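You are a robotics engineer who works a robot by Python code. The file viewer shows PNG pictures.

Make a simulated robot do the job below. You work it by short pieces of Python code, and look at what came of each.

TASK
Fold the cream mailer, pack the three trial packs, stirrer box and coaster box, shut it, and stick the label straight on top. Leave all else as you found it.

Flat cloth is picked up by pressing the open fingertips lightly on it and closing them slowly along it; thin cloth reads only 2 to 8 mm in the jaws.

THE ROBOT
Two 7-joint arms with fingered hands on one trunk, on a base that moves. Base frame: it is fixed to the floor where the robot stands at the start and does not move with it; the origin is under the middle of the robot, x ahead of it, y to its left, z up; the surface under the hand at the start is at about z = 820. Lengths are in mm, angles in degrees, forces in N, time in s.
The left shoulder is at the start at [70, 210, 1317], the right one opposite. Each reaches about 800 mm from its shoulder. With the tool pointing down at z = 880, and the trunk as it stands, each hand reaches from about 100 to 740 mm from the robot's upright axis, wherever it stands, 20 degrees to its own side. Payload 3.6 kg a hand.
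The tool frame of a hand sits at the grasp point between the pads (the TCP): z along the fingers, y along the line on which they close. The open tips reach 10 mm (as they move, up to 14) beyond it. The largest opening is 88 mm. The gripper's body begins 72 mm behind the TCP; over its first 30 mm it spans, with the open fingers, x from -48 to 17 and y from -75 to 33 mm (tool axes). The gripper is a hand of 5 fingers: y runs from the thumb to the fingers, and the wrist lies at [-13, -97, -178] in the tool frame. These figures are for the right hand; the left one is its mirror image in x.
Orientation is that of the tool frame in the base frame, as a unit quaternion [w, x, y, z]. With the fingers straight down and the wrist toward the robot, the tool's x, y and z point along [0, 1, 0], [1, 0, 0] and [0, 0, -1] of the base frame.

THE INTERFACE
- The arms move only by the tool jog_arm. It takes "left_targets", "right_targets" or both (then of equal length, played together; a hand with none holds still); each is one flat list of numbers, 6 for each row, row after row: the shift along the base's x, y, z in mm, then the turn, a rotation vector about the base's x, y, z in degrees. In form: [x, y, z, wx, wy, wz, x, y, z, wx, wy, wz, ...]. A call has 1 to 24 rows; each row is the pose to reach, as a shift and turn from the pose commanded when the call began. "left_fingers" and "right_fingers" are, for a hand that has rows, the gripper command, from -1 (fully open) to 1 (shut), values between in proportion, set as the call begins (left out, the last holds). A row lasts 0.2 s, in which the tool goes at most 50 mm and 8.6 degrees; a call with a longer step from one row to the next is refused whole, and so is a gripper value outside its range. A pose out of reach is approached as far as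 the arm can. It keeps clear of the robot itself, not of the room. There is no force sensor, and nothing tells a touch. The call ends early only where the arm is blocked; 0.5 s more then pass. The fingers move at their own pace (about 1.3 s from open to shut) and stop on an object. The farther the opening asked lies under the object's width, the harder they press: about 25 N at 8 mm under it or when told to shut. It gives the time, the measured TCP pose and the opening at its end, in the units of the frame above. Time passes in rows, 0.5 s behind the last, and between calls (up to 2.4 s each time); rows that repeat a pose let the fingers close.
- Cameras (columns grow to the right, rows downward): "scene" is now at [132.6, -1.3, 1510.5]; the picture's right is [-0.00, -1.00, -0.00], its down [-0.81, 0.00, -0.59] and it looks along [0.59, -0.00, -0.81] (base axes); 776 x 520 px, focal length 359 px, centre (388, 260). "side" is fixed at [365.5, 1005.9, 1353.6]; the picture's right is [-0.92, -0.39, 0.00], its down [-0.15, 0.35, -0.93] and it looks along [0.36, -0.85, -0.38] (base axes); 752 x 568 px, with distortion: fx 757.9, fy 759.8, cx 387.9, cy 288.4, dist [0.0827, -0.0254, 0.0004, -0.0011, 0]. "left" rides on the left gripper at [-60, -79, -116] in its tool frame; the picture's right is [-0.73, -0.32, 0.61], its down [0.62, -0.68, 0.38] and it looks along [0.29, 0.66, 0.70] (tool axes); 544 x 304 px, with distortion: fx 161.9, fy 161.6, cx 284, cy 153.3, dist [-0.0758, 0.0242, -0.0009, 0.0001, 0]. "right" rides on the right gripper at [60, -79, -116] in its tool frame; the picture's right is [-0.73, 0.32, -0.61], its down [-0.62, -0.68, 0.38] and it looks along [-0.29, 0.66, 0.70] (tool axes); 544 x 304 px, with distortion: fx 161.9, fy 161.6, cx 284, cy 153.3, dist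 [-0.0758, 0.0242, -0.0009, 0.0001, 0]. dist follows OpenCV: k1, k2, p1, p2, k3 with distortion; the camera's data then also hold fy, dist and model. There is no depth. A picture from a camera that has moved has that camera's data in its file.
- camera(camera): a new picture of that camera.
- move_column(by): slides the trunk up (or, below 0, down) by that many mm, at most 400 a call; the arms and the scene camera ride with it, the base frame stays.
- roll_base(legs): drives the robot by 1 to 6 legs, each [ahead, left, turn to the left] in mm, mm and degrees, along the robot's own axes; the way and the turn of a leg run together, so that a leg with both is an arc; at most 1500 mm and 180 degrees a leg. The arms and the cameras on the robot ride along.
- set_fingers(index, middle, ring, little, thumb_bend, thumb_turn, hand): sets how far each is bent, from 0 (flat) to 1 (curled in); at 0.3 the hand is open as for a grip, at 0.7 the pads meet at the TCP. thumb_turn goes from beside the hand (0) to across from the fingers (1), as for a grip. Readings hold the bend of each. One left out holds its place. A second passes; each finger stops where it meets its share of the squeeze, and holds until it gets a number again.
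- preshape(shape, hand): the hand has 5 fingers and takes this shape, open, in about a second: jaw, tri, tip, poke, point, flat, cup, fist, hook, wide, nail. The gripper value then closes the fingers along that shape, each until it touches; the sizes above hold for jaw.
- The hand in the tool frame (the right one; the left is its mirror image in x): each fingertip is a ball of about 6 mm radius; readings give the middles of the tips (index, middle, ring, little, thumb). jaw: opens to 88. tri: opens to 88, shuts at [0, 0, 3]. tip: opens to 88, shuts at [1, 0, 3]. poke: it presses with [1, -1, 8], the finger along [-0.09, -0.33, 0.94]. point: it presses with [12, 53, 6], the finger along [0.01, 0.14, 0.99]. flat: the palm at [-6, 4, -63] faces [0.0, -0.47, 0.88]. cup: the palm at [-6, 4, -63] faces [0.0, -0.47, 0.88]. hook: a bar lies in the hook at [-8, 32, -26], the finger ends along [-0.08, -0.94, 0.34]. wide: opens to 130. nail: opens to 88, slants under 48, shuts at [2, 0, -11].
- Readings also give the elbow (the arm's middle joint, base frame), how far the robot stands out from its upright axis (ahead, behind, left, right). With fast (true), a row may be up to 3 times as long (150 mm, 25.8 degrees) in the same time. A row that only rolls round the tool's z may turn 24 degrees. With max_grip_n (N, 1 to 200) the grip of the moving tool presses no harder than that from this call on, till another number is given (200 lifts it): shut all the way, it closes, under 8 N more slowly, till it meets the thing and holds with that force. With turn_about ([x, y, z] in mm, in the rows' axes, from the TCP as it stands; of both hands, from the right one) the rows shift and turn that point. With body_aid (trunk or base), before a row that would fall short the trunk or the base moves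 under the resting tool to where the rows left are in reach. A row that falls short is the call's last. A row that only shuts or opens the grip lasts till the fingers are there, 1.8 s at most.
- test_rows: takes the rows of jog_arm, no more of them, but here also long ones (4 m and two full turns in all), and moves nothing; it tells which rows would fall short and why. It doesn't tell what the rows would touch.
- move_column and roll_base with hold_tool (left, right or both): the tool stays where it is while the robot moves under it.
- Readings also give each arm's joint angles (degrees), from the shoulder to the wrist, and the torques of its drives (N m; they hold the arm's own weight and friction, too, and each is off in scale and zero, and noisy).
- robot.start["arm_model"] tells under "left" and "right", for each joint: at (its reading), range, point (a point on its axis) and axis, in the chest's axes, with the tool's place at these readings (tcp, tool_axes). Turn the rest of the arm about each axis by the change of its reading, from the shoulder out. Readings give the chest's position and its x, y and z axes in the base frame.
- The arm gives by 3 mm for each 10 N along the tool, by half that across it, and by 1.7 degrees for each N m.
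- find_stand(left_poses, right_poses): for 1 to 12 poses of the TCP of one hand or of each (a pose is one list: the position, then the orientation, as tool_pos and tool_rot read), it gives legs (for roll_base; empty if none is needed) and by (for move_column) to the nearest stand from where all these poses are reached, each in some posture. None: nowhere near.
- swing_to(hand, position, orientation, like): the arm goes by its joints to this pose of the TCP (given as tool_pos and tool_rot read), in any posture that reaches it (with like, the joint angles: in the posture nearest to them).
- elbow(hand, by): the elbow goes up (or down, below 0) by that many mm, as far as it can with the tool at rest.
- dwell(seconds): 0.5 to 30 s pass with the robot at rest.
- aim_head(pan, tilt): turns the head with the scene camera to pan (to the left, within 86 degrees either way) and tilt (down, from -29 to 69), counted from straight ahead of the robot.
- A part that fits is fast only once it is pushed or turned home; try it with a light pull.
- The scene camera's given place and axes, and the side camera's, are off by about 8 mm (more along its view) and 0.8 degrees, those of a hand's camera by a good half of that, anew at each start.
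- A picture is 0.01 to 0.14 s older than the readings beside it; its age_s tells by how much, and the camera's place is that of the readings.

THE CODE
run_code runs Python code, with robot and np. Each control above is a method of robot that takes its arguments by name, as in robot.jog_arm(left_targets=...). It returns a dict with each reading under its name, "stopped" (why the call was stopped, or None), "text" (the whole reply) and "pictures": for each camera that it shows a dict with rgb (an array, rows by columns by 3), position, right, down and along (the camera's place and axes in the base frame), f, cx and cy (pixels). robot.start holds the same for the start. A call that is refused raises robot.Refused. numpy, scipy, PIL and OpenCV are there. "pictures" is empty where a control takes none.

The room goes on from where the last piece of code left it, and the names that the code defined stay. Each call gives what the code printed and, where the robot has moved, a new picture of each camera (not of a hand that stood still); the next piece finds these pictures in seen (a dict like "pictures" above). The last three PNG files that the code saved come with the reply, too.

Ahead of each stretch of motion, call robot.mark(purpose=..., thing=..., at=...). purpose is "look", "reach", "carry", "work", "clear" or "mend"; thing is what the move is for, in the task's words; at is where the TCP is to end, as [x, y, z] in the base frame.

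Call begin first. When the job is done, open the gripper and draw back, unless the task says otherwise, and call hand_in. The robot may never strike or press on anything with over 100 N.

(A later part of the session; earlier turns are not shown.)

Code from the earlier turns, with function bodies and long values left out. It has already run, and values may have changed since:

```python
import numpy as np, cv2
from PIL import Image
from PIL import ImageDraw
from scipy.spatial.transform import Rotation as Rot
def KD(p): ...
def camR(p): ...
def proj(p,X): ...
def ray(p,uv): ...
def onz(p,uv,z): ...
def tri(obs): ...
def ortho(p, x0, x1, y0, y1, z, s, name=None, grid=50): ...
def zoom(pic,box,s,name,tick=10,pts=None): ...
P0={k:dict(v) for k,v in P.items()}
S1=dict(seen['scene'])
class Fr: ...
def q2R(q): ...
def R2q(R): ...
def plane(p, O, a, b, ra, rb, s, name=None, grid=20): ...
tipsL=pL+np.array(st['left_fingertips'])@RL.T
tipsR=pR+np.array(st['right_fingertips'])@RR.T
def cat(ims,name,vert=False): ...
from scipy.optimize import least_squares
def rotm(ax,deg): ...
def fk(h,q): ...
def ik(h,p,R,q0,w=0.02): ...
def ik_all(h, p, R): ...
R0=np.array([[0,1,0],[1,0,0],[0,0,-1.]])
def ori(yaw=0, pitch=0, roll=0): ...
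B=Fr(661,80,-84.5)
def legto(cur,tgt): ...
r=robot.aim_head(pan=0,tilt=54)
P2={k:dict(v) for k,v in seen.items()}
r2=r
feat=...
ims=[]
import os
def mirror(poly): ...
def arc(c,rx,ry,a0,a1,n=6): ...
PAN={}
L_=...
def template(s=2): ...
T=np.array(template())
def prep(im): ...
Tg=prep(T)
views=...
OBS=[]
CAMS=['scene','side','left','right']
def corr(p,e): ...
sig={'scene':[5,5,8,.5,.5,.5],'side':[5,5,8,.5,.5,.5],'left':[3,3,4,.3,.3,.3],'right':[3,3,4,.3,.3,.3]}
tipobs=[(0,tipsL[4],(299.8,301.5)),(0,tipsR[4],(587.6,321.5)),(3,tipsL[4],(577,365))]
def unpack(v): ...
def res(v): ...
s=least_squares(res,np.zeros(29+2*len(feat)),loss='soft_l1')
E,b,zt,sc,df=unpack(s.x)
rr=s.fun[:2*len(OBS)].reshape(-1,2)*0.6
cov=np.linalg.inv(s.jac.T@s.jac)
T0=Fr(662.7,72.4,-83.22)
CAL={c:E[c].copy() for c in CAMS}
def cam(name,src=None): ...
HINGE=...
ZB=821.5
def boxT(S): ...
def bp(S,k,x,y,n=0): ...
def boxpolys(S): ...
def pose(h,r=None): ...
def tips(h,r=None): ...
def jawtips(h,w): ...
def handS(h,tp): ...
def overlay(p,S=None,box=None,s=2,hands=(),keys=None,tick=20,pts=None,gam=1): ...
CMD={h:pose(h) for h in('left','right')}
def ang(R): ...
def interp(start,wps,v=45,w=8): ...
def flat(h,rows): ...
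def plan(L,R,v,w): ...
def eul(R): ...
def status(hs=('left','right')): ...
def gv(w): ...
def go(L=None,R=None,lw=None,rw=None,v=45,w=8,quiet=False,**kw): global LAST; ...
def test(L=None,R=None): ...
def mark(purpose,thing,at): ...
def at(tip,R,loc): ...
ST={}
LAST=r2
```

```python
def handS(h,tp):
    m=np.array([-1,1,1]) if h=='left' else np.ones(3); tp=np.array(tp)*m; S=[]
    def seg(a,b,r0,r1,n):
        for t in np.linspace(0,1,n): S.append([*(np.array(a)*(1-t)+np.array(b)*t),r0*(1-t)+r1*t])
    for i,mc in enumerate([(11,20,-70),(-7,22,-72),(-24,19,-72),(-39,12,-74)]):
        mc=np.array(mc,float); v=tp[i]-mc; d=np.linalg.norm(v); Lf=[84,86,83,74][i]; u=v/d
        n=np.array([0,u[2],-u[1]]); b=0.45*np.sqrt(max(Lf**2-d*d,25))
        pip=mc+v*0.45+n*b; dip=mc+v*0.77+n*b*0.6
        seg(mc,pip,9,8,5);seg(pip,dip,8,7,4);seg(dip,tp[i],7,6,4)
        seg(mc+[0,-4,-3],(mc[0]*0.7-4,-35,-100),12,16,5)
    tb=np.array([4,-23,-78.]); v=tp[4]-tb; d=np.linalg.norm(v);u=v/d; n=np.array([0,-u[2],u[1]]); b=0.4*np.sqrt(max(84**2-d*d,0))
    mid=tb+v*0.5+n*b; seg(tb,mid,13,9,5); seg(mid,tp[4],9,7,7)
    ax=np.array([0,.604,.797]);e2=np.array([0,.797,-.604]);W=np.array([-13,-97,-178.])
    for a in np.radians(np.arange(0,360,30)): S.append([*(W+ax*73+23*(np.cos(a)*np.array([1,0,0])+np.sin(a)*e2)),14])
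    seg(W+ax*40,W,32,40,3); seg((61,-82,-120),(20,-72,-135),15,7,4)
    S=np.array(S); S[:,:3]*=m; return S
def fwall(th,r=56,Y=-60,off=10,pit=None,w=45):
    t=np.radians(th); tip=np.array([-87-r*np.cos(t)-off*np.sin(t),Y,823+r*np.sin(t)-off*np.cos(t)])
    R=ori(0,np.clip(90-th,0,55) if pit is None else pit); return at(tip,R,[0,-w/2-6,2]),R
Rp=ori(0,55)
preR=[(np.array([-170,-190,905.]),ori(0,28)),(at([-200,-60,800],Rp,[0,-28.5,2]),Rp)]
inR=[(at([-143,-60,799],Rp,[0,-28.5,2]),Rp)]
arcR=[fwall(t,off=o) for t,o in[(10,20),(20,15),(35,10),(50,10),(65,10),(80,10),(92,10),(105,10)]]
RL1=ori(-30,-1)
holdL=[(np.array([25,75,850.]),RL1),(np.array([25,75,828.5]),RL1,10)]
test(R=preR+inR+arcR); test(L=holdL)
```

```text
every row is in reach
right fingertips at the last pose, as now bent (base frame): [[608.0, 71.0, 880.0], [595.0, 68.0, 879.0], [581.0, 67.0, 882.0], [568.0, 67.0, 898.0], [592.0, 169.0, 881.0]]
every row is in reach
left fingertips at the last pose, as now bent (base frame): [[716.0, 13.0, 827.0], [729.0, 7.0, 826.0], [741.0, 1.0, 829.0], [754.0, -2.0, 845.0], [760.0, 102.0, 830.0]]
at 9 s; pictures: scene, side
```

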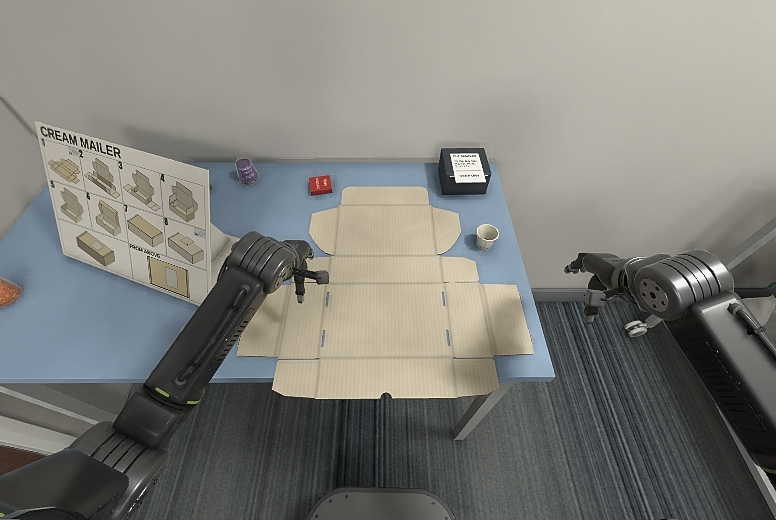

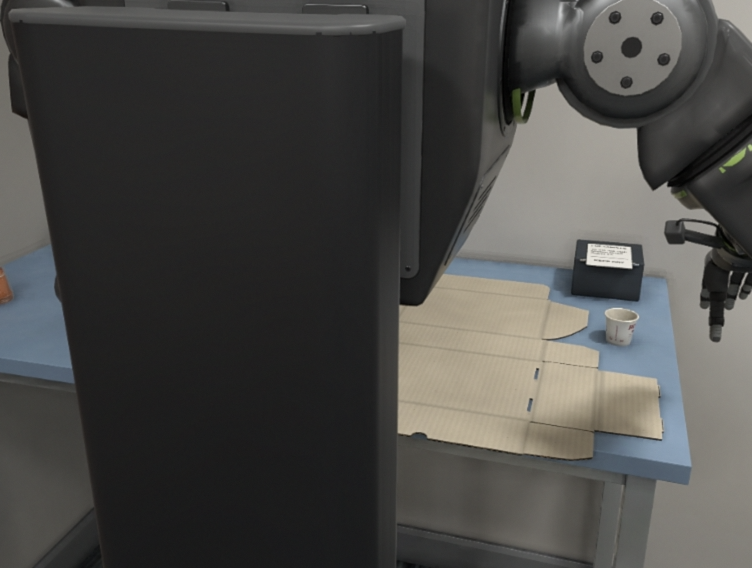

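```python
mark("reach","cream mailer front wall",preR[-1][0])
go(L=holdL,R=preR,rw=45)
print(tips('left').round(1),LAST['left_fingertips'],LAST['right_fingertips'],LAST['chest position'])
```

```text
left p [ 25.7  75.4 832.2] ypr [-30.2   0.   -0.1] err [0.7 0.4 3.7] [-0.6 -0.8 -0.2] w 87.7 q [18, 17, -38, 85, 20, -53, 7]
right p [-185.8  -59.4  822.5] ypr [-0.  55.   0.1] err [-0.5  0.6 -2. ] [ 0.1 -0.  -0. ] w 44.3 q [-24, 14, -45, 82, -126, -60, 133]
[[ 65.5  46.2 830.5]
 [ 72.5  58.3 828.2]
 [ 80.1  70.  831.8]
 [ 85.3  82.4 849.2]
 [-17.1  99.9 830.9]] [[-5.2, 49.1, 1.7], [8.8, 49.1, 4.0], [22.7, 49.7, 0.4], [36.0, 48.0, -17.1], [-0.3, -49.3, 1.3]] [[5.1, 29.0, 3.2], [-8.9, 29.0, 3.7], [-22.7, 29.4, -0.3], [-35.6, 29.8, -10.7], [0.0, -29.8, 1.9]] [621.4, 553.9, 1316.8]
at 12 s; pictures: scene, right, left, side
```

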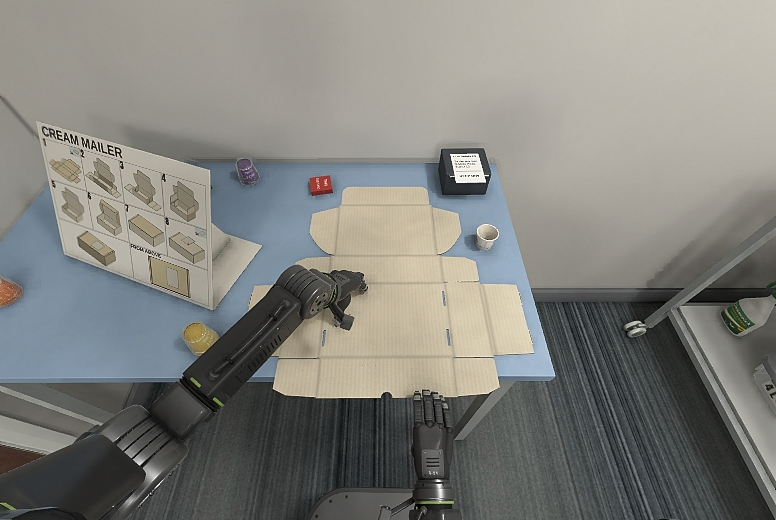

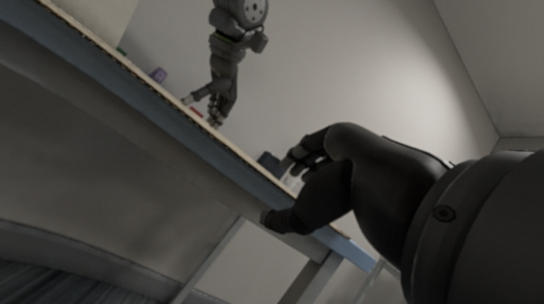

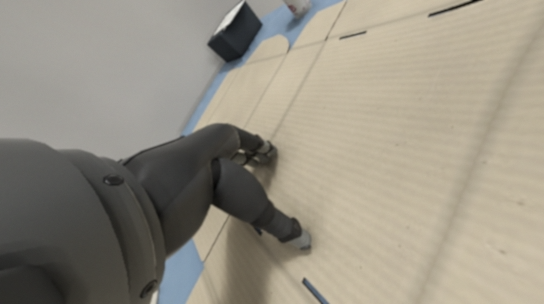

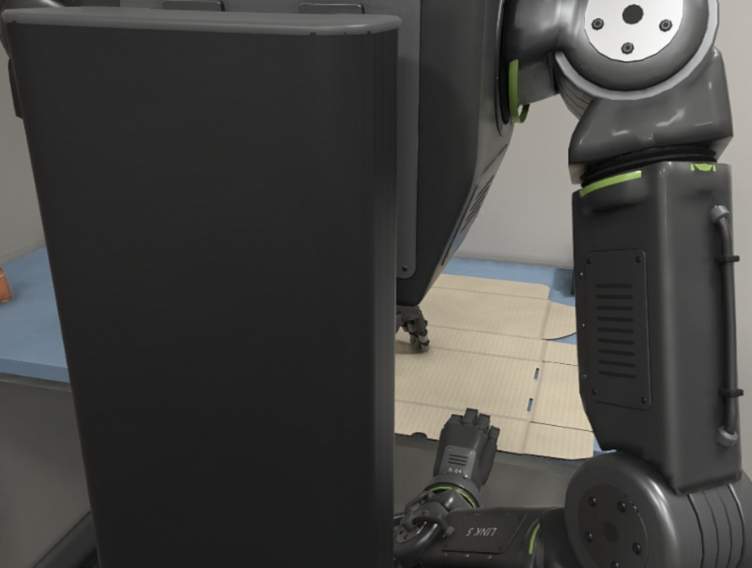

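```python
mark("work","cream mailer front wall",arcR[-1][0])
go(R=inR+arcR,v=30)
status(['left']); print(tips('right').round(1))
ST={'front':105}
overlay(cam('scene'),ST,(240,220,540,420),3).save('a.png')
```

```text
right p [-54.4 -61.1 882.7] ypr [0.3 0.5 0.1] err [-0.7 -1.1  1. ] [ 0.1 -0.5  0.3] w 45.3 q [1, 10, -34, 110, -12, -74, 35]
left p [ 27.1  74.5 832.8] ypr [-30.1  -0.1  -0.1] err [ 2.1 -0.5  4.3] [-0.6 -0.7 -0.1] w 88.0 q [18, 17, -38, 85, 20, -53, 7]
[[-25.4 -55.8 879.7]
 [-25.3 -69.8 879.2]
 [-24.9 -83.6 883.2]
 [-24.5 -96.6 893.6]
 [-85.1 -61.2 880.8]]
at 15 s; pictures: scene, right, side, a.png
```

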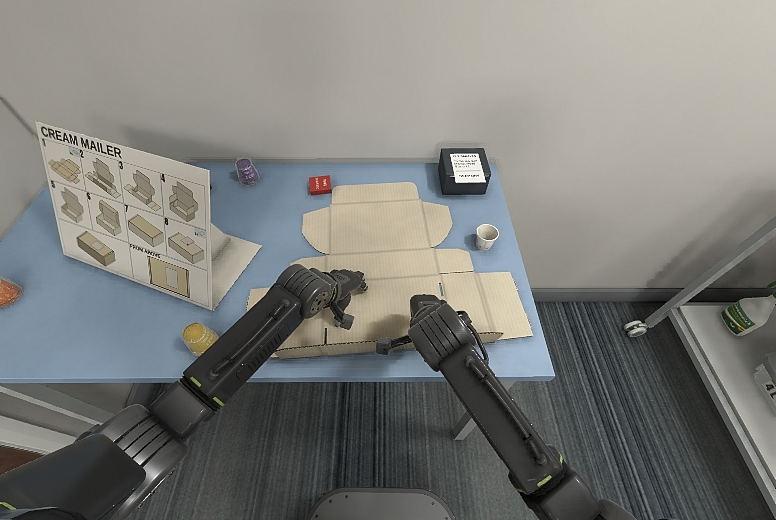

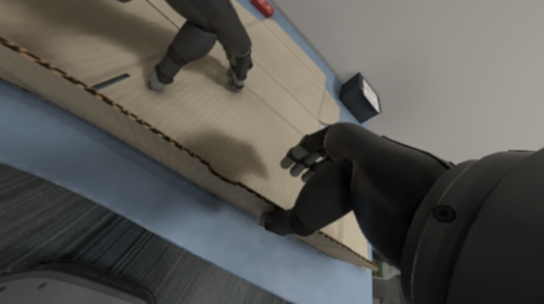

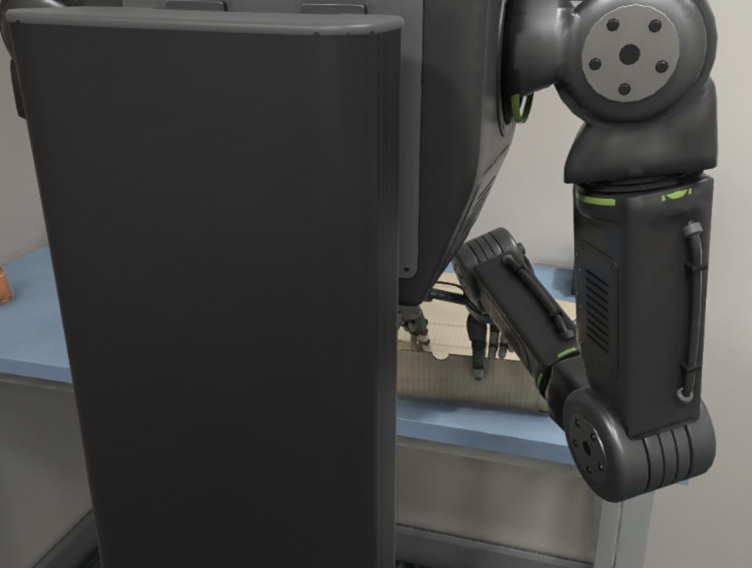

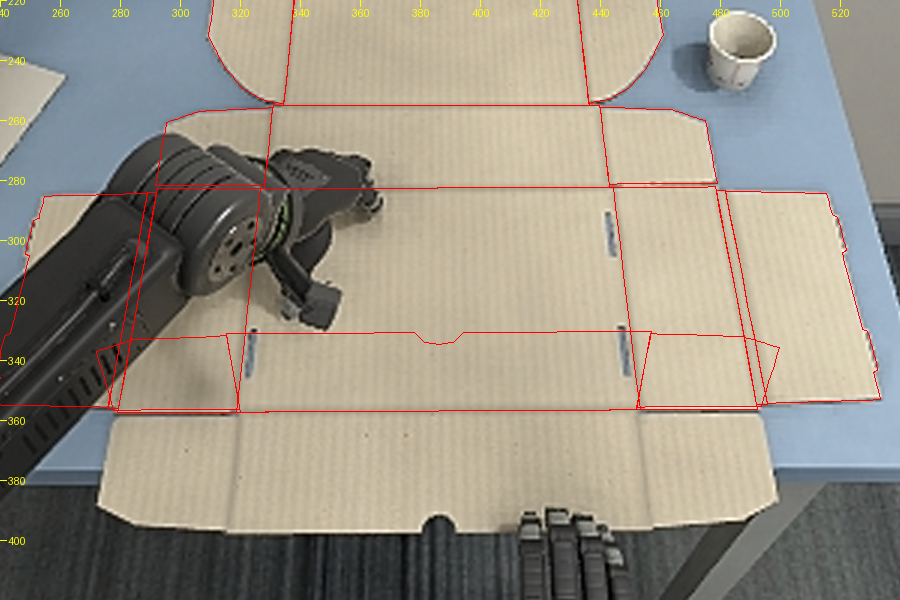

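```python
from matplotlib.path import Path as MPath
```

```text
Traceback (most recent call last):
  File "code14", line 2, in <module>
    from matplotlib.path import Path as MPath
ModuleNotFoundError: No module named 'matplotlib'
at 15 s; pictures: none, as the robot has not moved
```

```python
def inpoly(poly,P2):
    poly=np.array(poly,float); x,y=P2[:,0],P2[:,1]; ins=np.zeros(len(P2),bool)
    for (a,b),(c,d) in zip(poly,np.roll(poly,-1,0)):
        if b==d: continue
        ins^=((b>y)!=(d>y))&(x<(c-a)*(y-b)/(d-b)+a)
    return ins
def armS(h,r=None):
    r=r or LAST; pp,R=pose(h,r); Sp=handS(h,r[h+'_fingertips']); X=pp+Sp[:,:3]@R.T
    Wp=pp+R@np.array([13 if h=='left' else -13,-97,-178]); El=T0.l(r[h+'_elbow'])
    sh=T0.l(np.array(r['chest position'])+np.array([67.5,210 if h=='left' else -210,0])@np.array(r['chest axes']))
    A=np.r_[np.linspace(Wp,El,12),np.linspace(El,sh,10)]
    return np.r_[np.c_[X,Sp[:,3]],np.c_[A,np.full(len(A),48)]]
def trunkS(r=None):
    r=r or LAST; c=np.array(r['chest position']);A=np.array(r['chest axes']); o=[]
    for z in np.arange(-700,50,60):
        for x,y,rad in([(-130,0,110)]+([(10,50,85),(10,-50,85)] if z>-260 else [])): o.append([*T0.l(c+np.array([x,y,z])@A),rad])
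    return np.array(o)
EDG=[]
for k,v in PAN.items():
    v=np.array(v,float)
    for a,b_ in zip(v,np.roll(v,-1,0)):
        Ln=np.linalg.norm(b_-a); n=int(Ln//9)
        for t in (np.arange(n)+.5)/max(n,1): EDG.append((k,a+(b_-a)*t,(b_-a)/Ln))
EK=np.array([e[0] for e in EDG]);EP=np.array([[*e[1],0] for e in EDG]);ET=np.array([[*e[2],0] for e in EDG])
# outline edges only (creases are left out)
def iscrease(k,p):
    for kk,(par,pt,ax) in HINGE.items():
        if kk==k or par==k:
            d=p[:2]-np.array(pt); 
            if abs(d[0]*ax[1]-d[1]*ax[0])<0.3 and not(k=='back' and kk=='lid' and abs(p[1])>122): return True
    return False
EC=np.array([iscrease(k,p) for k,p in zip(EK,EP)])
def edgepts(S):
    Tt=boxT(S); X=np.zeros_like(EP);D=np.zeros_like(EP)
    for k,(R,t) in Tt.items():
        m=EK==k; X[m]=EP[m]@R.T+t; D[m]=ET[m]@R.T
    return X,D,Tt
def visible(p,X,Tt,sph):
    c=p['position']; V=X-c; Ln=np.linalg.norm(V,axis=1); U=V/Ln[:,None]; ok=np.ones(len(X),bool)
    for k,(R,t) in Tt.items():
        n=R[:,2]; den=U@n; s=((t-c)@n)/np.where(abs(den)<1e-6,1e-6,den); H=(c+U*s[:,None]-t)@R
        ok&=~((s>0)&(s<Ln-5)&(EK!=k)&inpoly(PAN[k],H[:,:2]))
    C=sph[:,:3]-c; far=np.linalg.norm(C,axis=1)>sph[:,3]+8; C=C[far];rad=sph[far,3]
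    s=U@C.T; d2=(C**2).sum(1)[None]-s**2
    ok&=~((s>0)&(s<Ln[:,None]+5)&(d2<(rad[None]+3)**2)).any(1)
    Y=V@camR(p).T; uv=proj(p,X); H,W=p['rgb'].shape[:2]
    return ok&(Y[:,2]>20)&(np.hypot(Y[:,0],Y[:,1])<2.2*Y[:,2])&(uv[:,0]>6)&(uv[:,0]<W-6)&(uv[:,1]>6)&(uv[:,1]<H-6)
from scipy.ndimage import map_coordinates
def fit(S,free,cams,srs=(9,6,4,2.5,2),prior=15):
    S=dict(S); S0=dict(S); base=np.r_[armS('left'),armS('right')]
    for sr in srs:
        X,D,Tt=edgepts(S); M=[]
        for p in cams:
            sph=np.r_[base,trunkS()] if p['rgb'].shape[1]==752 else base
            m=np.where(visible(p,X,Tt,sph)&~EC)[0]
            if len(m)==0: continue
            uv=proj(p,X[m]); tt=proj(p,X[m]+D[m])-uv; tt/=np.linalg.norm(tt,axis=1,keepdims=True)+1e-9; nn=np.c_[-tt[:,1],tt[:,0]]
            g=np.log(np.clip(p['rgb'].astype(float),15,None)); o=np.arange(-sr-1,sr+1.01,0.5); prof=0
            for dt in(-1,0,1):
                Q=uv[:,None]+nn[:,None]*o[None,:,None]+tt[:,None]*dt
                prof=prof+np.stack([map_coordinates(g[...,c],[Q[...,1],Q[...,0]],order=1,mode='nearest') for c in(0,2)],-1)/3
            dg=prof[:,4:]-prof[:,:-4]; sc=np.abs(dg[...,0])+np.abs(dg[...,0]-dg[...,1]); oo=o[2:-2]
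            j=(np.minimum(sc,1.2)*(1-0.4*np.abs(oo)/sr)+0.05*sc).argmax(1); good=sc[np.arange(len(m)),j]>0.12
            M.append((p,m[good],(uv+nn*oo[j][:,None])[good],nn[good]))
        def f(v):
            Q=dict(S);Q.update(zip(free,v)); X,_,_=edgepts(Q)
            return np.r_[np.concatenate([((proj(p,X[m])-t)*n).sum(1) for p,m,t,n in M]),(v-np.array([S0.get(k,0) for k in free]))/prior]
        s=least_squares(f,[S.get(k,0) for k in free],loss='cauchy',f_scale=max(sr/3,0.8),max_nfev=15)
        S.update(zip(free,[round(float(x),1) for x in s.x]))
    return S
def vover(p,S,box=None,s=2,tick=20,gam=1,pts=None):
    H,W=p['rgb'].shape[:2]; box=box or(0,0,W,H)
    q=dict(p)
    if gam!=1: q['rgb']=((p['rgb']/255.)**gam*255).astype(np.uint8)
    I=zoom(q,box,s,None,tick=tick,pts=pts); d=ImageDraw.Draw(I); o=np.array(box[:2])
    X,D,Tt=edgepts(S); sph=np.r_[armS('left'),armS('right')]; m=visible(p,X,Tt,sph)
    a=(proj(p,X[m]-D[m]*2)-o)*s;b=(proj(p,X[m]+D[m]*2)-o)*s
    for u,v,c in zip(a,b,EC[m]): d.line([*u,*v],fill=(0,160,0) if c else(255,0,0))
    return I
def snap(*names):
    out={}
    for n in names:
        rr=robot.camera(camera=n); out[n]=cam(n,rr['pictures'])
    return out
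C={n:cam(n) for n in('scene','right','side')}
ST=fit({'x':10,'y':5,'yaw':4.5,'front':88},['x','y','yaw','front'],list(C.values())); print(ST)
ST=fit(ST,['x','y','yaw','front','feL','feR','tilt','roll','z'],list(C.values()),srs=(3,2)); print(ST)
cat([vover(C['scene'],ST,(230,170,550,380),3),vover(C['right'],ST,None,1.75,gam=.7)],'a.png',True)
```

```text
{'x': 14.0, 'y': -0.2, 'yaw': 4.3, 'front': 82.2}
{'x': 12.6, 'y': 0.5, 'yaw': 4.3, 'front': 81.5, 'feL': 0.3, 'feR': -0.7, 'tilt': 0.3, 'roll': -0.1, 'z': 3.3}
at 15 s; pictures: a.png
```

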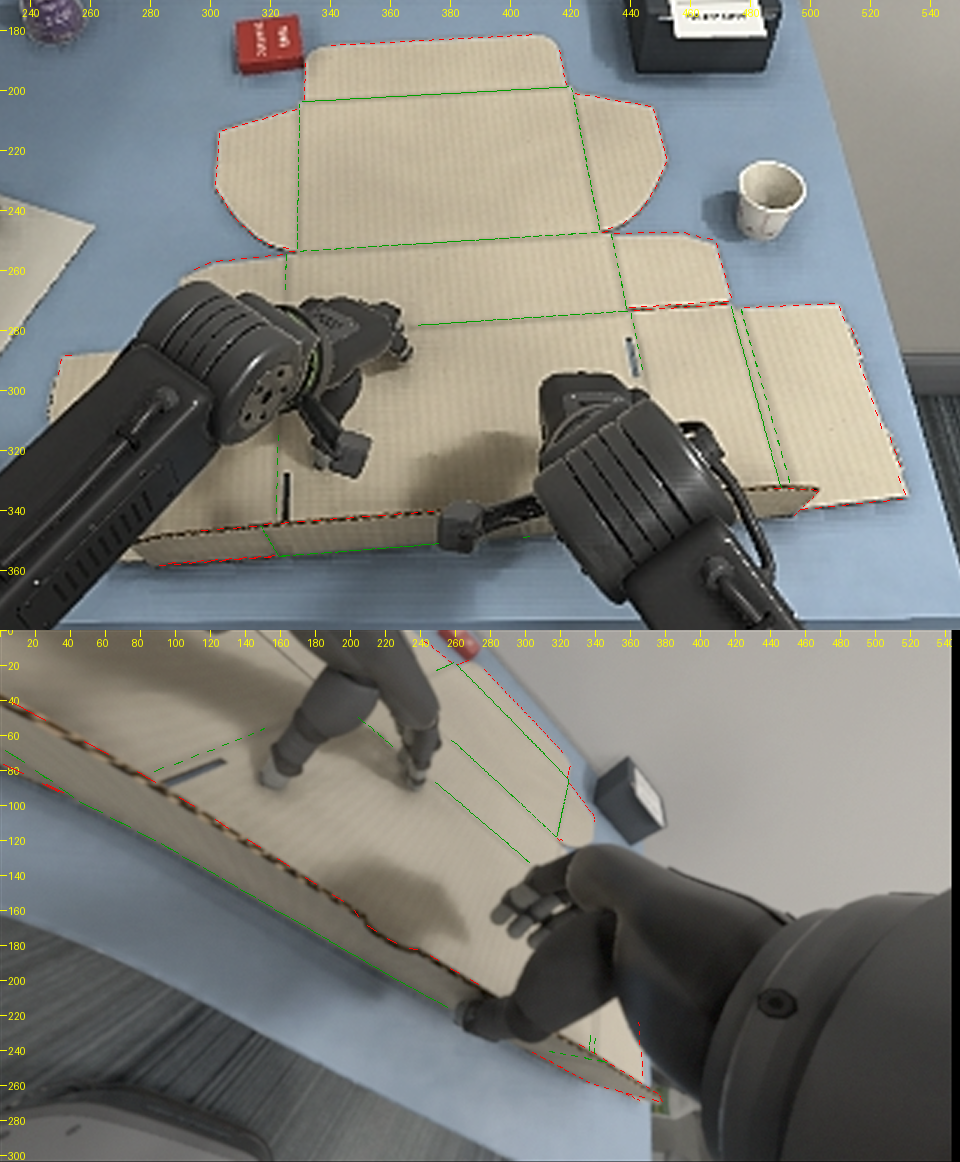

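```python
ST={'x':13,'y':0,'yaw':4.3,'front':82}
def bw(p,S=None):
    S=S or ST; return rotm([0,0,1],S.get('yaw',0))@np.array(p,float)+np.array([S.get('x',0),S.get('y',0),0])
def bo(yaw=0,pitch=0,roll=0,S=None): return ori(yaw+(S or ST).get('yaw',0),pitch,roll)
def bwp(wp,S=None): return (bw(wp[0],S),rotm([0,0,1],(S or ST).get('yaw',0))@wp[1],*wp[2:])
mark("work","cream mailer front wall",bwp(fwall(112))[0])
go(L=[(np.array([25,75,825.]),ori(-30,-2))])
go(R=[bwp(fwall(t,Y=-55)) for t in(100,112)],v=12)
C=snap('scene','right'); ST=fit({**ST,'front':108},['x','y','yaw','front'],list(C.values())); print(ST)
go(R=[bwp(fwall(72,Y=-55,pit=0))],v=15)
C=snap('scene','right','side'); ST=fit({**ST,'front':85},['x','y','yaw','front'],list(C.values()),srs=(14,9,6,4,2)); print(ST)
cat([vover(C['scene'],ST,(230,170,550,380),3),vover(C['right'],ST,None,1.75,gam=.7)],'a.png',True)
print(tips('right').round(1)); status()
```

```text
left p [ 27.   74.  832.8] ypr [-30.1  -0.5   0.1] err [ 2.  -1.   7.8] [-0.6 -1.4 -0.1] w 81.5 q [18, 16, -38, 85, 20, -53, 7]
right p [-31.8 -58.  881.5] ypr [ 4.4  0.1 -0. ] err [-2.2  0.4  0.8] [-0.  -0.1  0.1] w 44.6 q [6, 12, -35, 106, -6, -72, 33]
{'x': 15.8, 'y': -1.5, 'yaw': 5.3, 'front': 104.6}
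right p [-65.1 -63.  874.5] ypr [ 5.5 -0.   0. ] err [-1.   1.2 -0.7] [0.  0.  0.2] w 42.2 q [1, 16, -36, 111, -7, -72, 34]
{'x': 15.1, 'y': -1.4, 'yaw': 5.5, 'front': 73.5}
[[-36.7 -55.1 871.3]
 [-35.4 -69.  870.8]
 [-33.6 -82.7 874.8]
 [-32.  -95.5 885.2]
 [-91.1 -63.4 872.7]]
left p [ 27.   72.9 833.1] ypr [-30.   -0.3   0.2] err [ 2.  -2.1  8.1] [-0.7 -1.6  0. ] w 81.7 q [18, 17, -38, 85, 19, -53, 7]
right p [-65.1 -63.  874.5] ypr [ 5.5 -0.   0. ] err [-1.   1.2 -0.7] [0.  0.  0.2] w 42.2 q [1, 16, -36, 111, -7, -72, 34]
at 19 s; pictures: scene, right, left, side, a.png
```

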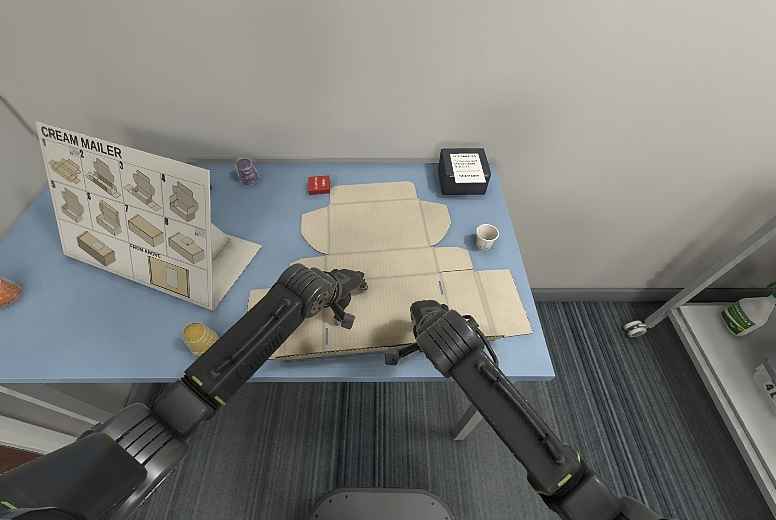

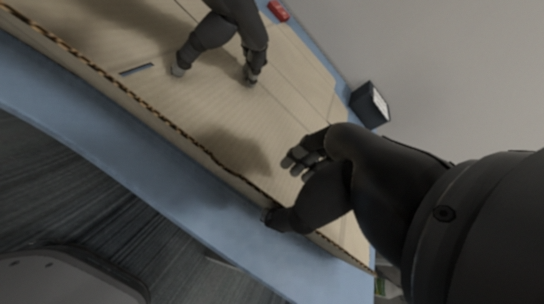

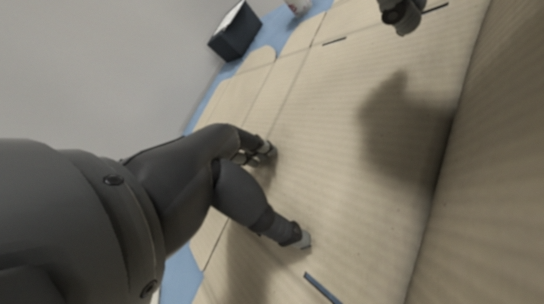

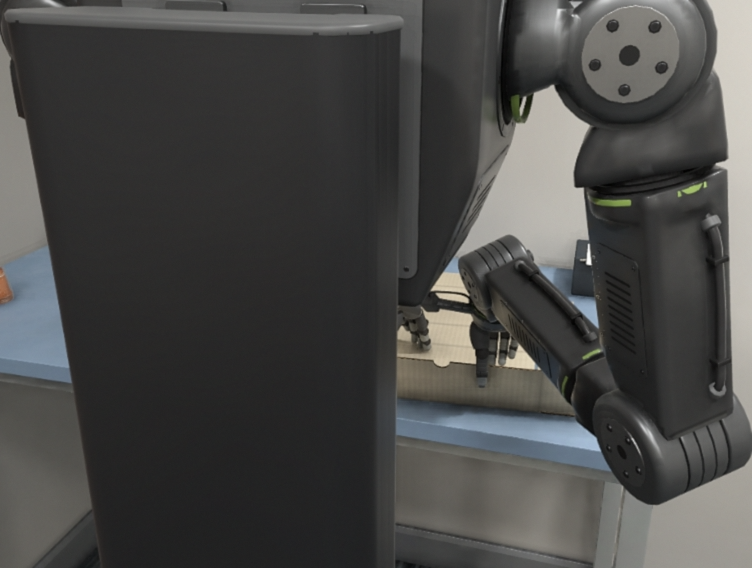

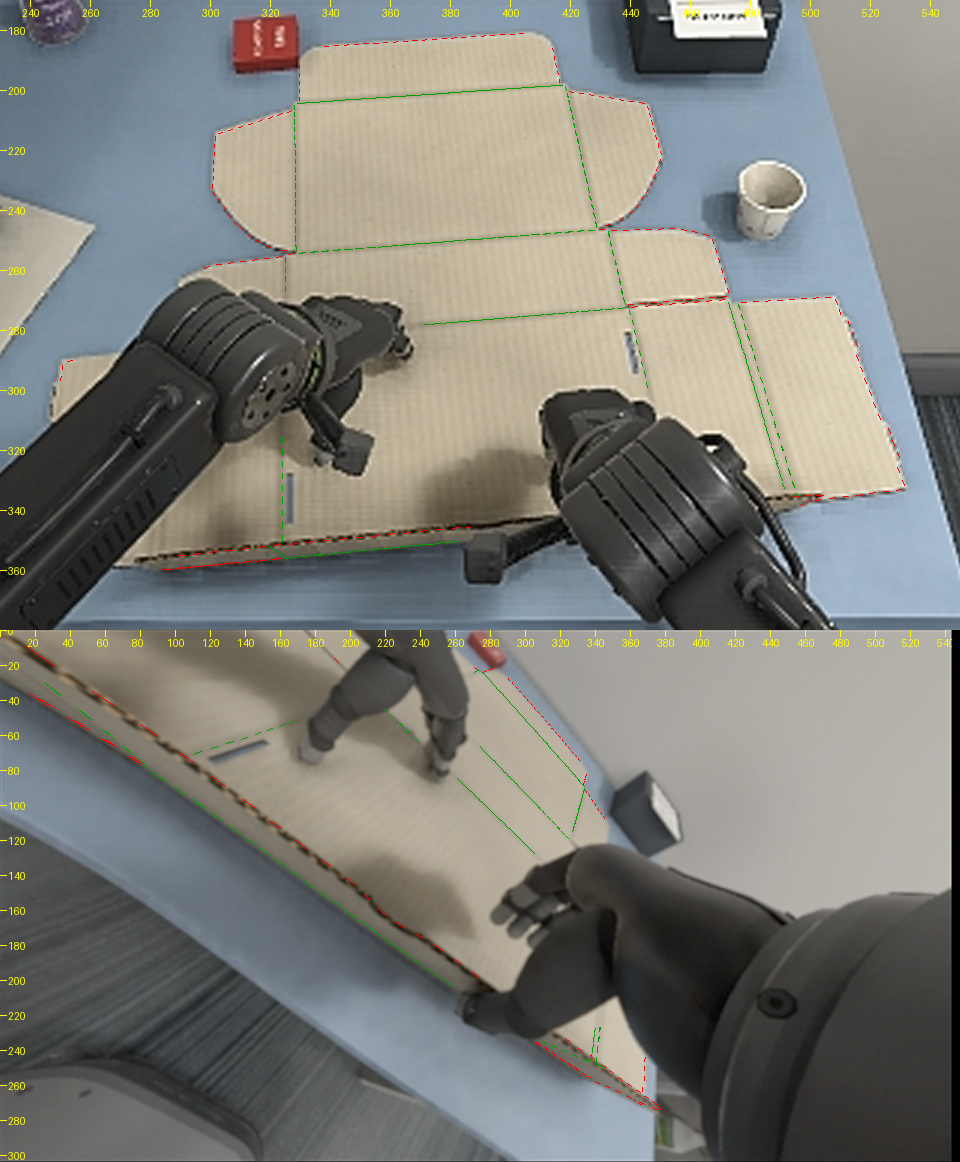

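```python
mark("look","cream mailer front wall spring-back",bwp(fwall(48,Y=-55,pit=15))[0])
go(R=[bwp(fwall(48,Y=-55,pit=15))],v=15)
C=snap('scene','right','left'); ST=fit({**ST,'front':65},['front'],list(C.values()),srs=(14,9,6,4,2)); ST=fit(ST,['x','y','yaw','front'],list(C.values()),srs=(4,2)); print(ST)
cat([vover(C['scene'],ST,(230,250,550,400),3),vover(C['right'],ST,None,1.75,gam=.7)],'a.png',True)
print(tips('right').round(1))
```

```text
right p [-84.7 -65.3 868. ] ypr [ 5.3 14.9  0. ] err [-0.7  0.9  0.8] [ 0.   0.1 -0.2] w 44.1 q [-10, 18, -37, 114, -26, -53, 44]
{'x': 17.6, 'y': -1.0, 'yaw': 5.3, 'front': 50.7}
[[ -56.4  -57.5  872.4]
 [ -55.   -71.5  871.9]
 [ -54.4  -85.3  875.8]
 [ -55.5  -98.3  886. ]
 [-112.   -67.5  859. ]]
at 22 s; pictures: scene, right, side, a.png
```

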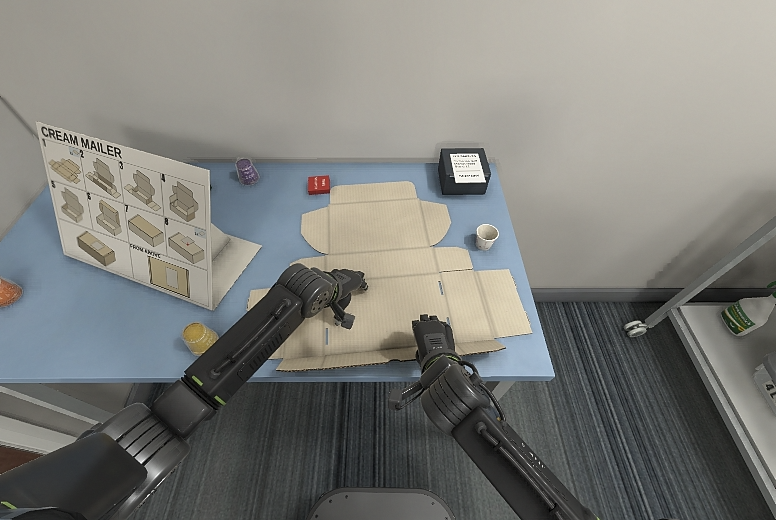

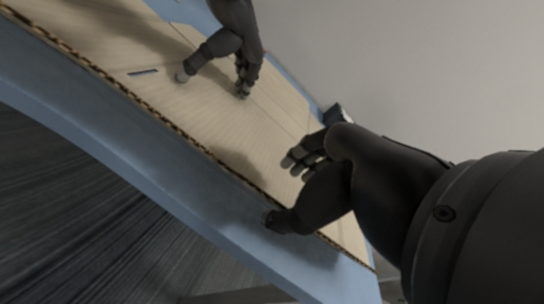

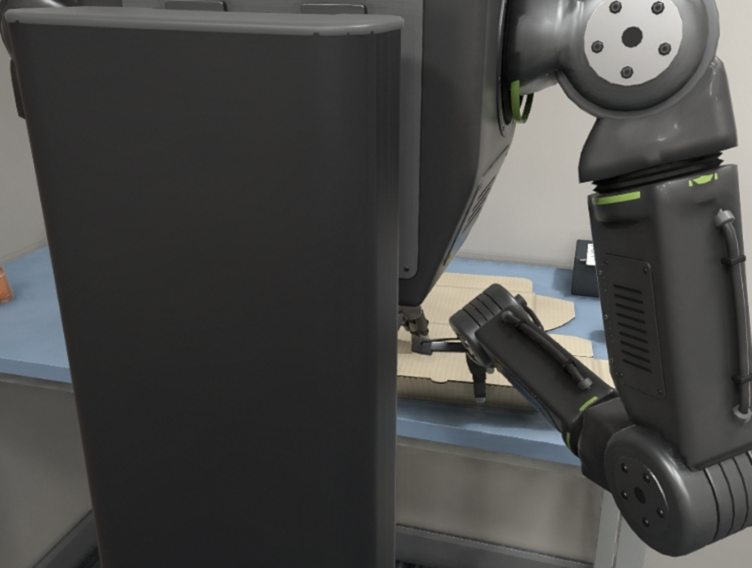

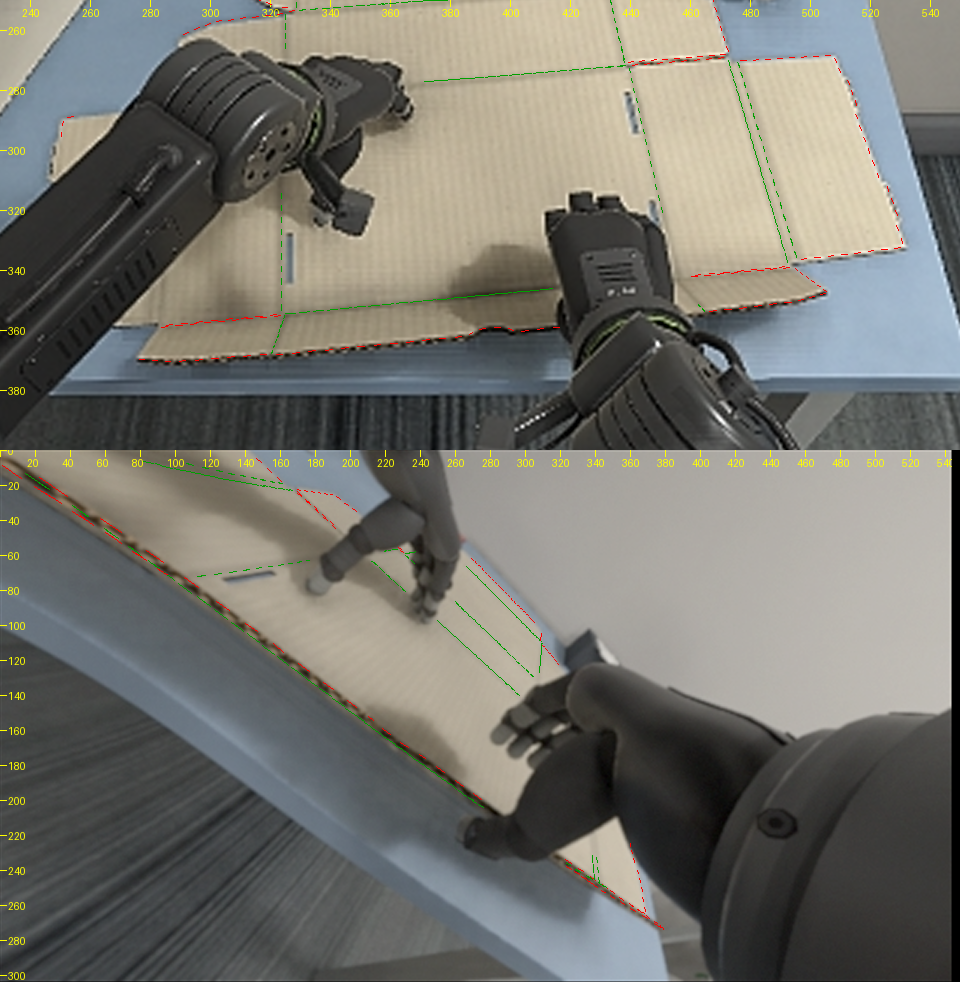

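```python
ST.update(x=16,y=-1,yaw=5.3)
wp=bwp(fwall(15,Y=-55,pit=50,off=14))
mark("look","cream mailer front wall spring-back",wp[0])
go(R=[bwp(fwall(32,Y=-55,pit=35)),wp],v=15)
C=snap('scene','right','left'); ST=fit({**ST,'front':35},['front'],list(C.values()),srs=(20,14,9,6,4,2),prior=50); ST=fit(ST,['x','y','yaw','front'],list(C.values()),srs=(4,2)); print(ST)
cat([vover(C['scene'],ST,(230,250,550,400),3),vover(C['right'],ST,None,1.75,gam=.7)],'a.png',True)
print(tips('right').round(1))
```

```text
right p [-107.7  -67.1  848.4] ypr [ 5.2 50.1 -0.1] err [-1.4  0.5  1.3] [-0.1 -0.1 -0.1] w 42.7 q [-19, 17, -40, 93, -114, -40, 122]
{'x': 16.8, 'y': -1.3, 'yaw': 5.3, 'front': 51.2}
[[ -87.2  -60.   868.6]
 [ -85.5  -73.9  868.3]
 [ -87.1  -87.9  871.2]
 [ -93.6 -101.4  878.2]
 [-123.3  -68.4  825.4]]
at 24 s; pictures: scene, right, side, a.png
```

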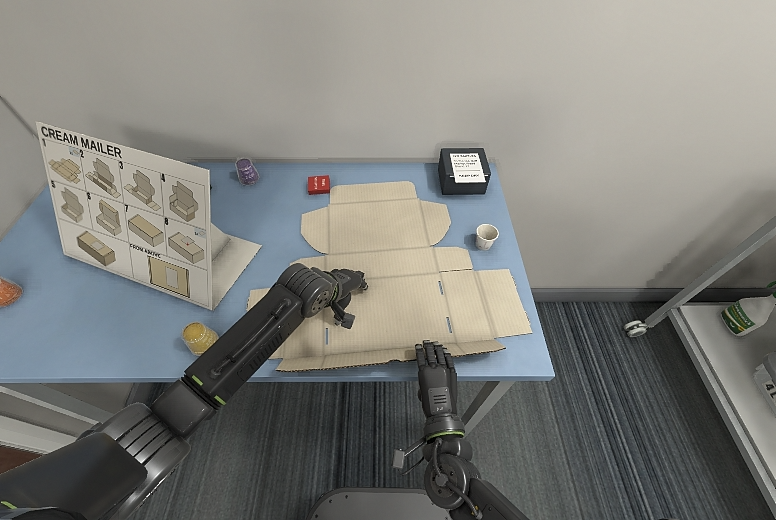

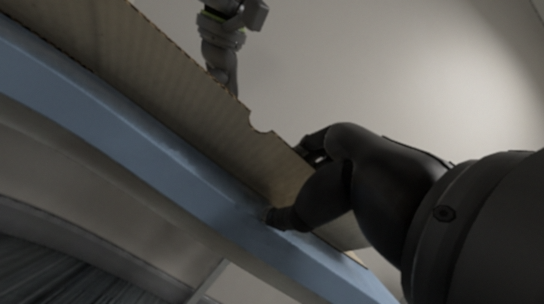

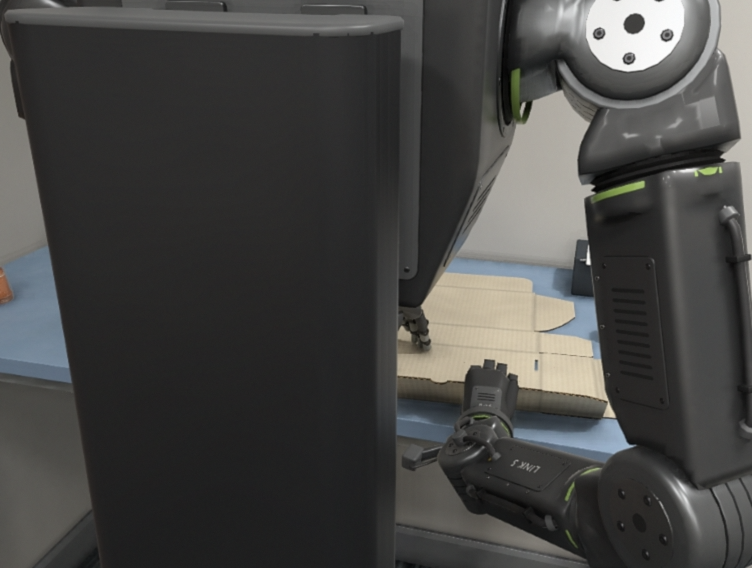

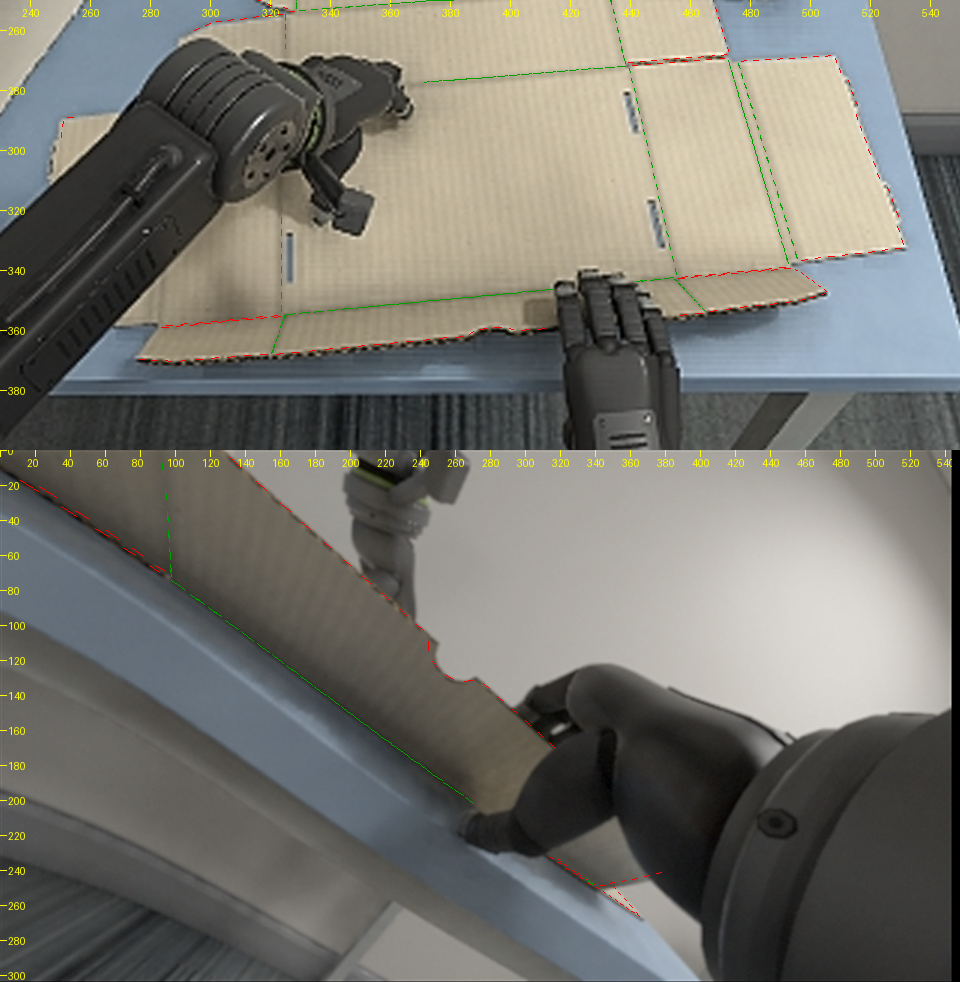

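```python
def polydist(poly,P2):
    poly=np.array(poly,float); d=np.full(len(P2),1e9)
    for a,b_ in zip(poly,np.roll(poly,-1,0)):
        e=b_-a; t=np.clip(((P2-a)@e)/max(e@e,1e-9),0,1); d=np.minimum(d,np.linalg.norm(P2-a-t[:,None]*e,axis=1))
    return np.where(inpoly(poly,P2),0,d)
PART=sum([[n]*13+['palm']*5 for n in('index','middle','ring','little')],[])+['thumb']*12+['flange']*12+['wrist']*3+['cam']*4
def hw(h,p,R,tp):
    Sp=handS(h,tp); return p+Sp[:,:3]@R.T,Sp[:,3]
OBST={'cup':((207,-243),28,878),'yellow':((-55,362),26,880)}
def near(h,p,R,tp,S,lim=8):
    X,rad=hw(h,p,R,tp); o=[]
    for k,(Rk,t) in boxT(S).items():
        Y=(X-t)@Rk; d=np.hypot(polydist(PAN[k],Y[:,:2]),Y[:,2])-rad-1.5; i=d.argmin()
        if d[i]<lim: o.append(f"{k}:{PART[i]}{'+' if Y[i,2]>0 else '-'}{d[i]:.0f}")
    d=np.hypot(np.hypot(np.maximum(-125-X[:,0],0),np.maximum(-335-X[:,1],0)),np.maximum(X[:,2]-820,0))-rad; i=d.argmin()
    if d[i]<lim: o.append(f"table:{PART[i]} {d[i]:.0f}")
    for k,(c,rr_,top) in OBST.items():
        d=np.hypot(np.maximum(np.linalg.norm(X[:,:2]-c,axis=1)-rr_,0),np.maximum(X[:,2]-top,0))-rad; i=d.argmin()
        if d[i]<lim+10: o.append(f"{k}:{PART[i]} {d[i]:.0f}")
    return o
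def hh(a,b_):
    d=np.linalg.norm(a[0][:,None]-b_[0][None],axis=2)-a[1][:,None]-b_[1][None]; i,j=np.unravel_index(d.argmin(),d.shape); return f"{PART[i]}/{PART[j]} {d[i,j]:.0f}"
def chk(h,wps,w,Ss,other=None,lim=8):
    o='left' if h=='right' else 'right'
    op=other or (*CMD[o],LAST[o+'_fingertips']); O=hw(o,*op)
    for i,wp in enumerate(wps):
        ww=w[i] if isinstance(w,list) else w
        tp=jawtips(h,ww) if np.isscalar(ww) else ww; S=Ss[i] if isinstance(Ss,list) else Ss
        print(i,np.round(wp[0]).astype(int),near(h,np.array(wp[0],float),wp[1],tp,S,lim),'| hands',hh(hw(h,np.array(wp[0],float),wp[1],tp),O))
print(LAST['left_fingertips'])
ST.update(x=16.5,y=-1.3,yaw=5.3,front=51)
RL2=bo(-70,-2.5); holdL=[(CMD['left'][0]+[0,0,20],CMD['left'][1]),(bw([42,62,846]),RL2),(bw([42,62,826]),RL2,10)]
ths=[45,65,85,105,120,135,148]
arc2=[bwp(fwall(t,Y=-35,pit=p)) for t,p in zip(ths,[30,18,5,0,0,0,0])]
chk('left',holdL,88,{**ST,'front':148})
chk('right',arc2,45,[{**ST,'front':max(t,51)} for t in ths],other=(*holdL[-1][:2],jawtips('left',88)))
```

```text
[[-5.2, 49.1, 1.7], [9.2, 50.4, 2.8], [22.7, 49.7, 0.4], [36.0, 48.0, -17.1], [-0.2, -50.7, 0.5]]
0 [ 25  75 845] ['front:thumb+-7'] | hands cam/index 118
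1 [ 53  64 846] [] | hands index/index 157
2 [ 53  64 826] ['base:index+-7', 'back:ring+-1', 'table:middle -5'] | hands palm/index 156
0 [-90 -46 872] ['front:thumb-6'] | hands index/palm 122
1 [-73 -45 880] ['front:thumb-1'] | hands index/palm 103
2 [-54 -43 882] ['front:thumb-1'] | hands index/palm 82
3 [-34 -41 882] ['front:thumb-2'] | hands index/palm 66
4 [-19 -40 878] ['front:thumb-2'] | hands index/index 57
5 [ -6 -39 872] ['front:thumb-3'] | hands index/index 46
6 [  3 -38 863] ['front:thumb-3'] | hands index/index 38
at 24 s; pictures: none, as the robot has not moved
```

```python
mark("reach","cream mailer base",holdL[-1][0])
go(L=holdL,R=[bwp(fwall(30,Y=-45,pit=38)),bwp(fwall(42,Y=-35,pit=30))],v=40)
mark("work","cream mailer front wall",arc2[-1][0])
go(R=arc2[1:],v=20)
C=snap('scene','right','left'); ST=fit({**ST,'front':142},['x','y','yaw','front'],list(C.values()),prior=30); print(ST)
I1=vover(C['scene'],ST,(230,220,550,400),3)
go(R=[bwp(fwall(t,Y=-35,pit=p)) for t,p in[(125,0),(100,0),(80,0),(62,15)]],v=25)
C=snap('scene','right','left'); ST=fit({**ST,'front':80},['front'],list(C.values()),srs=(20,14,9,6,4,2),prior=50); ST=fit(ST,['x','y','yaw','front'],list(C.values()),srs=(4,2)); print(ST)
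cat([I1,vover(C['scene'],ST,(230,220,550,400),3)],'a.png',True); status(['left'])
```

```text
left p [ 53.3  64.9 833.3] ypr [-65.   -0.9   0.3] err [0.7 0.5 7.3] [-1.3 -0.9 -0.3] w 81.7 q [33, 17, -46, 66, 58, -53, -43]
right p [-91.3 -45.8 870.1] ypr [ 5.2 30.1 -0. ] err [0.2 0.6 1.1] [-0.  -0.1 -0.1] w 44.8 q [-21, 9, -32, 109, -54, -32, 57]
right p [  4.2 -38.8 865.1] ypr [ 5.5 -0.4 -0.1] err [ 0.7 -1.1  1.9] [-0.1  0.3  0.2] w 45.2 q [15, 12, -41, 95, -3, -68, 38]
{'x': 22.0, 'y': -3.3, 'yaw': 6.5, 'front': 136.6}
right p [-67.2 -49.8 877.5] ypr [ 6.5 15.1  0.2] err [ 1.4 -1.   0.4] [ 0.2 -0.  -0. ] w 44.0 q [-3, 20, -43, 112, -24, -57, 49]
{'x': 23.7, 'y': -2.2, 'yaw': 6.8, 'front': 74.2}
left p [ 55.3  61.3 833.9] ypr [-64.8  -1.    0.4] err [ 2.7 -3.   7.9] [-1.2 -1.  -0.1] w 81.4 q [33, 17, -46, 66, 58, -53, -42]
at 33 s; pictures: scene, right, left, side, a.png
```

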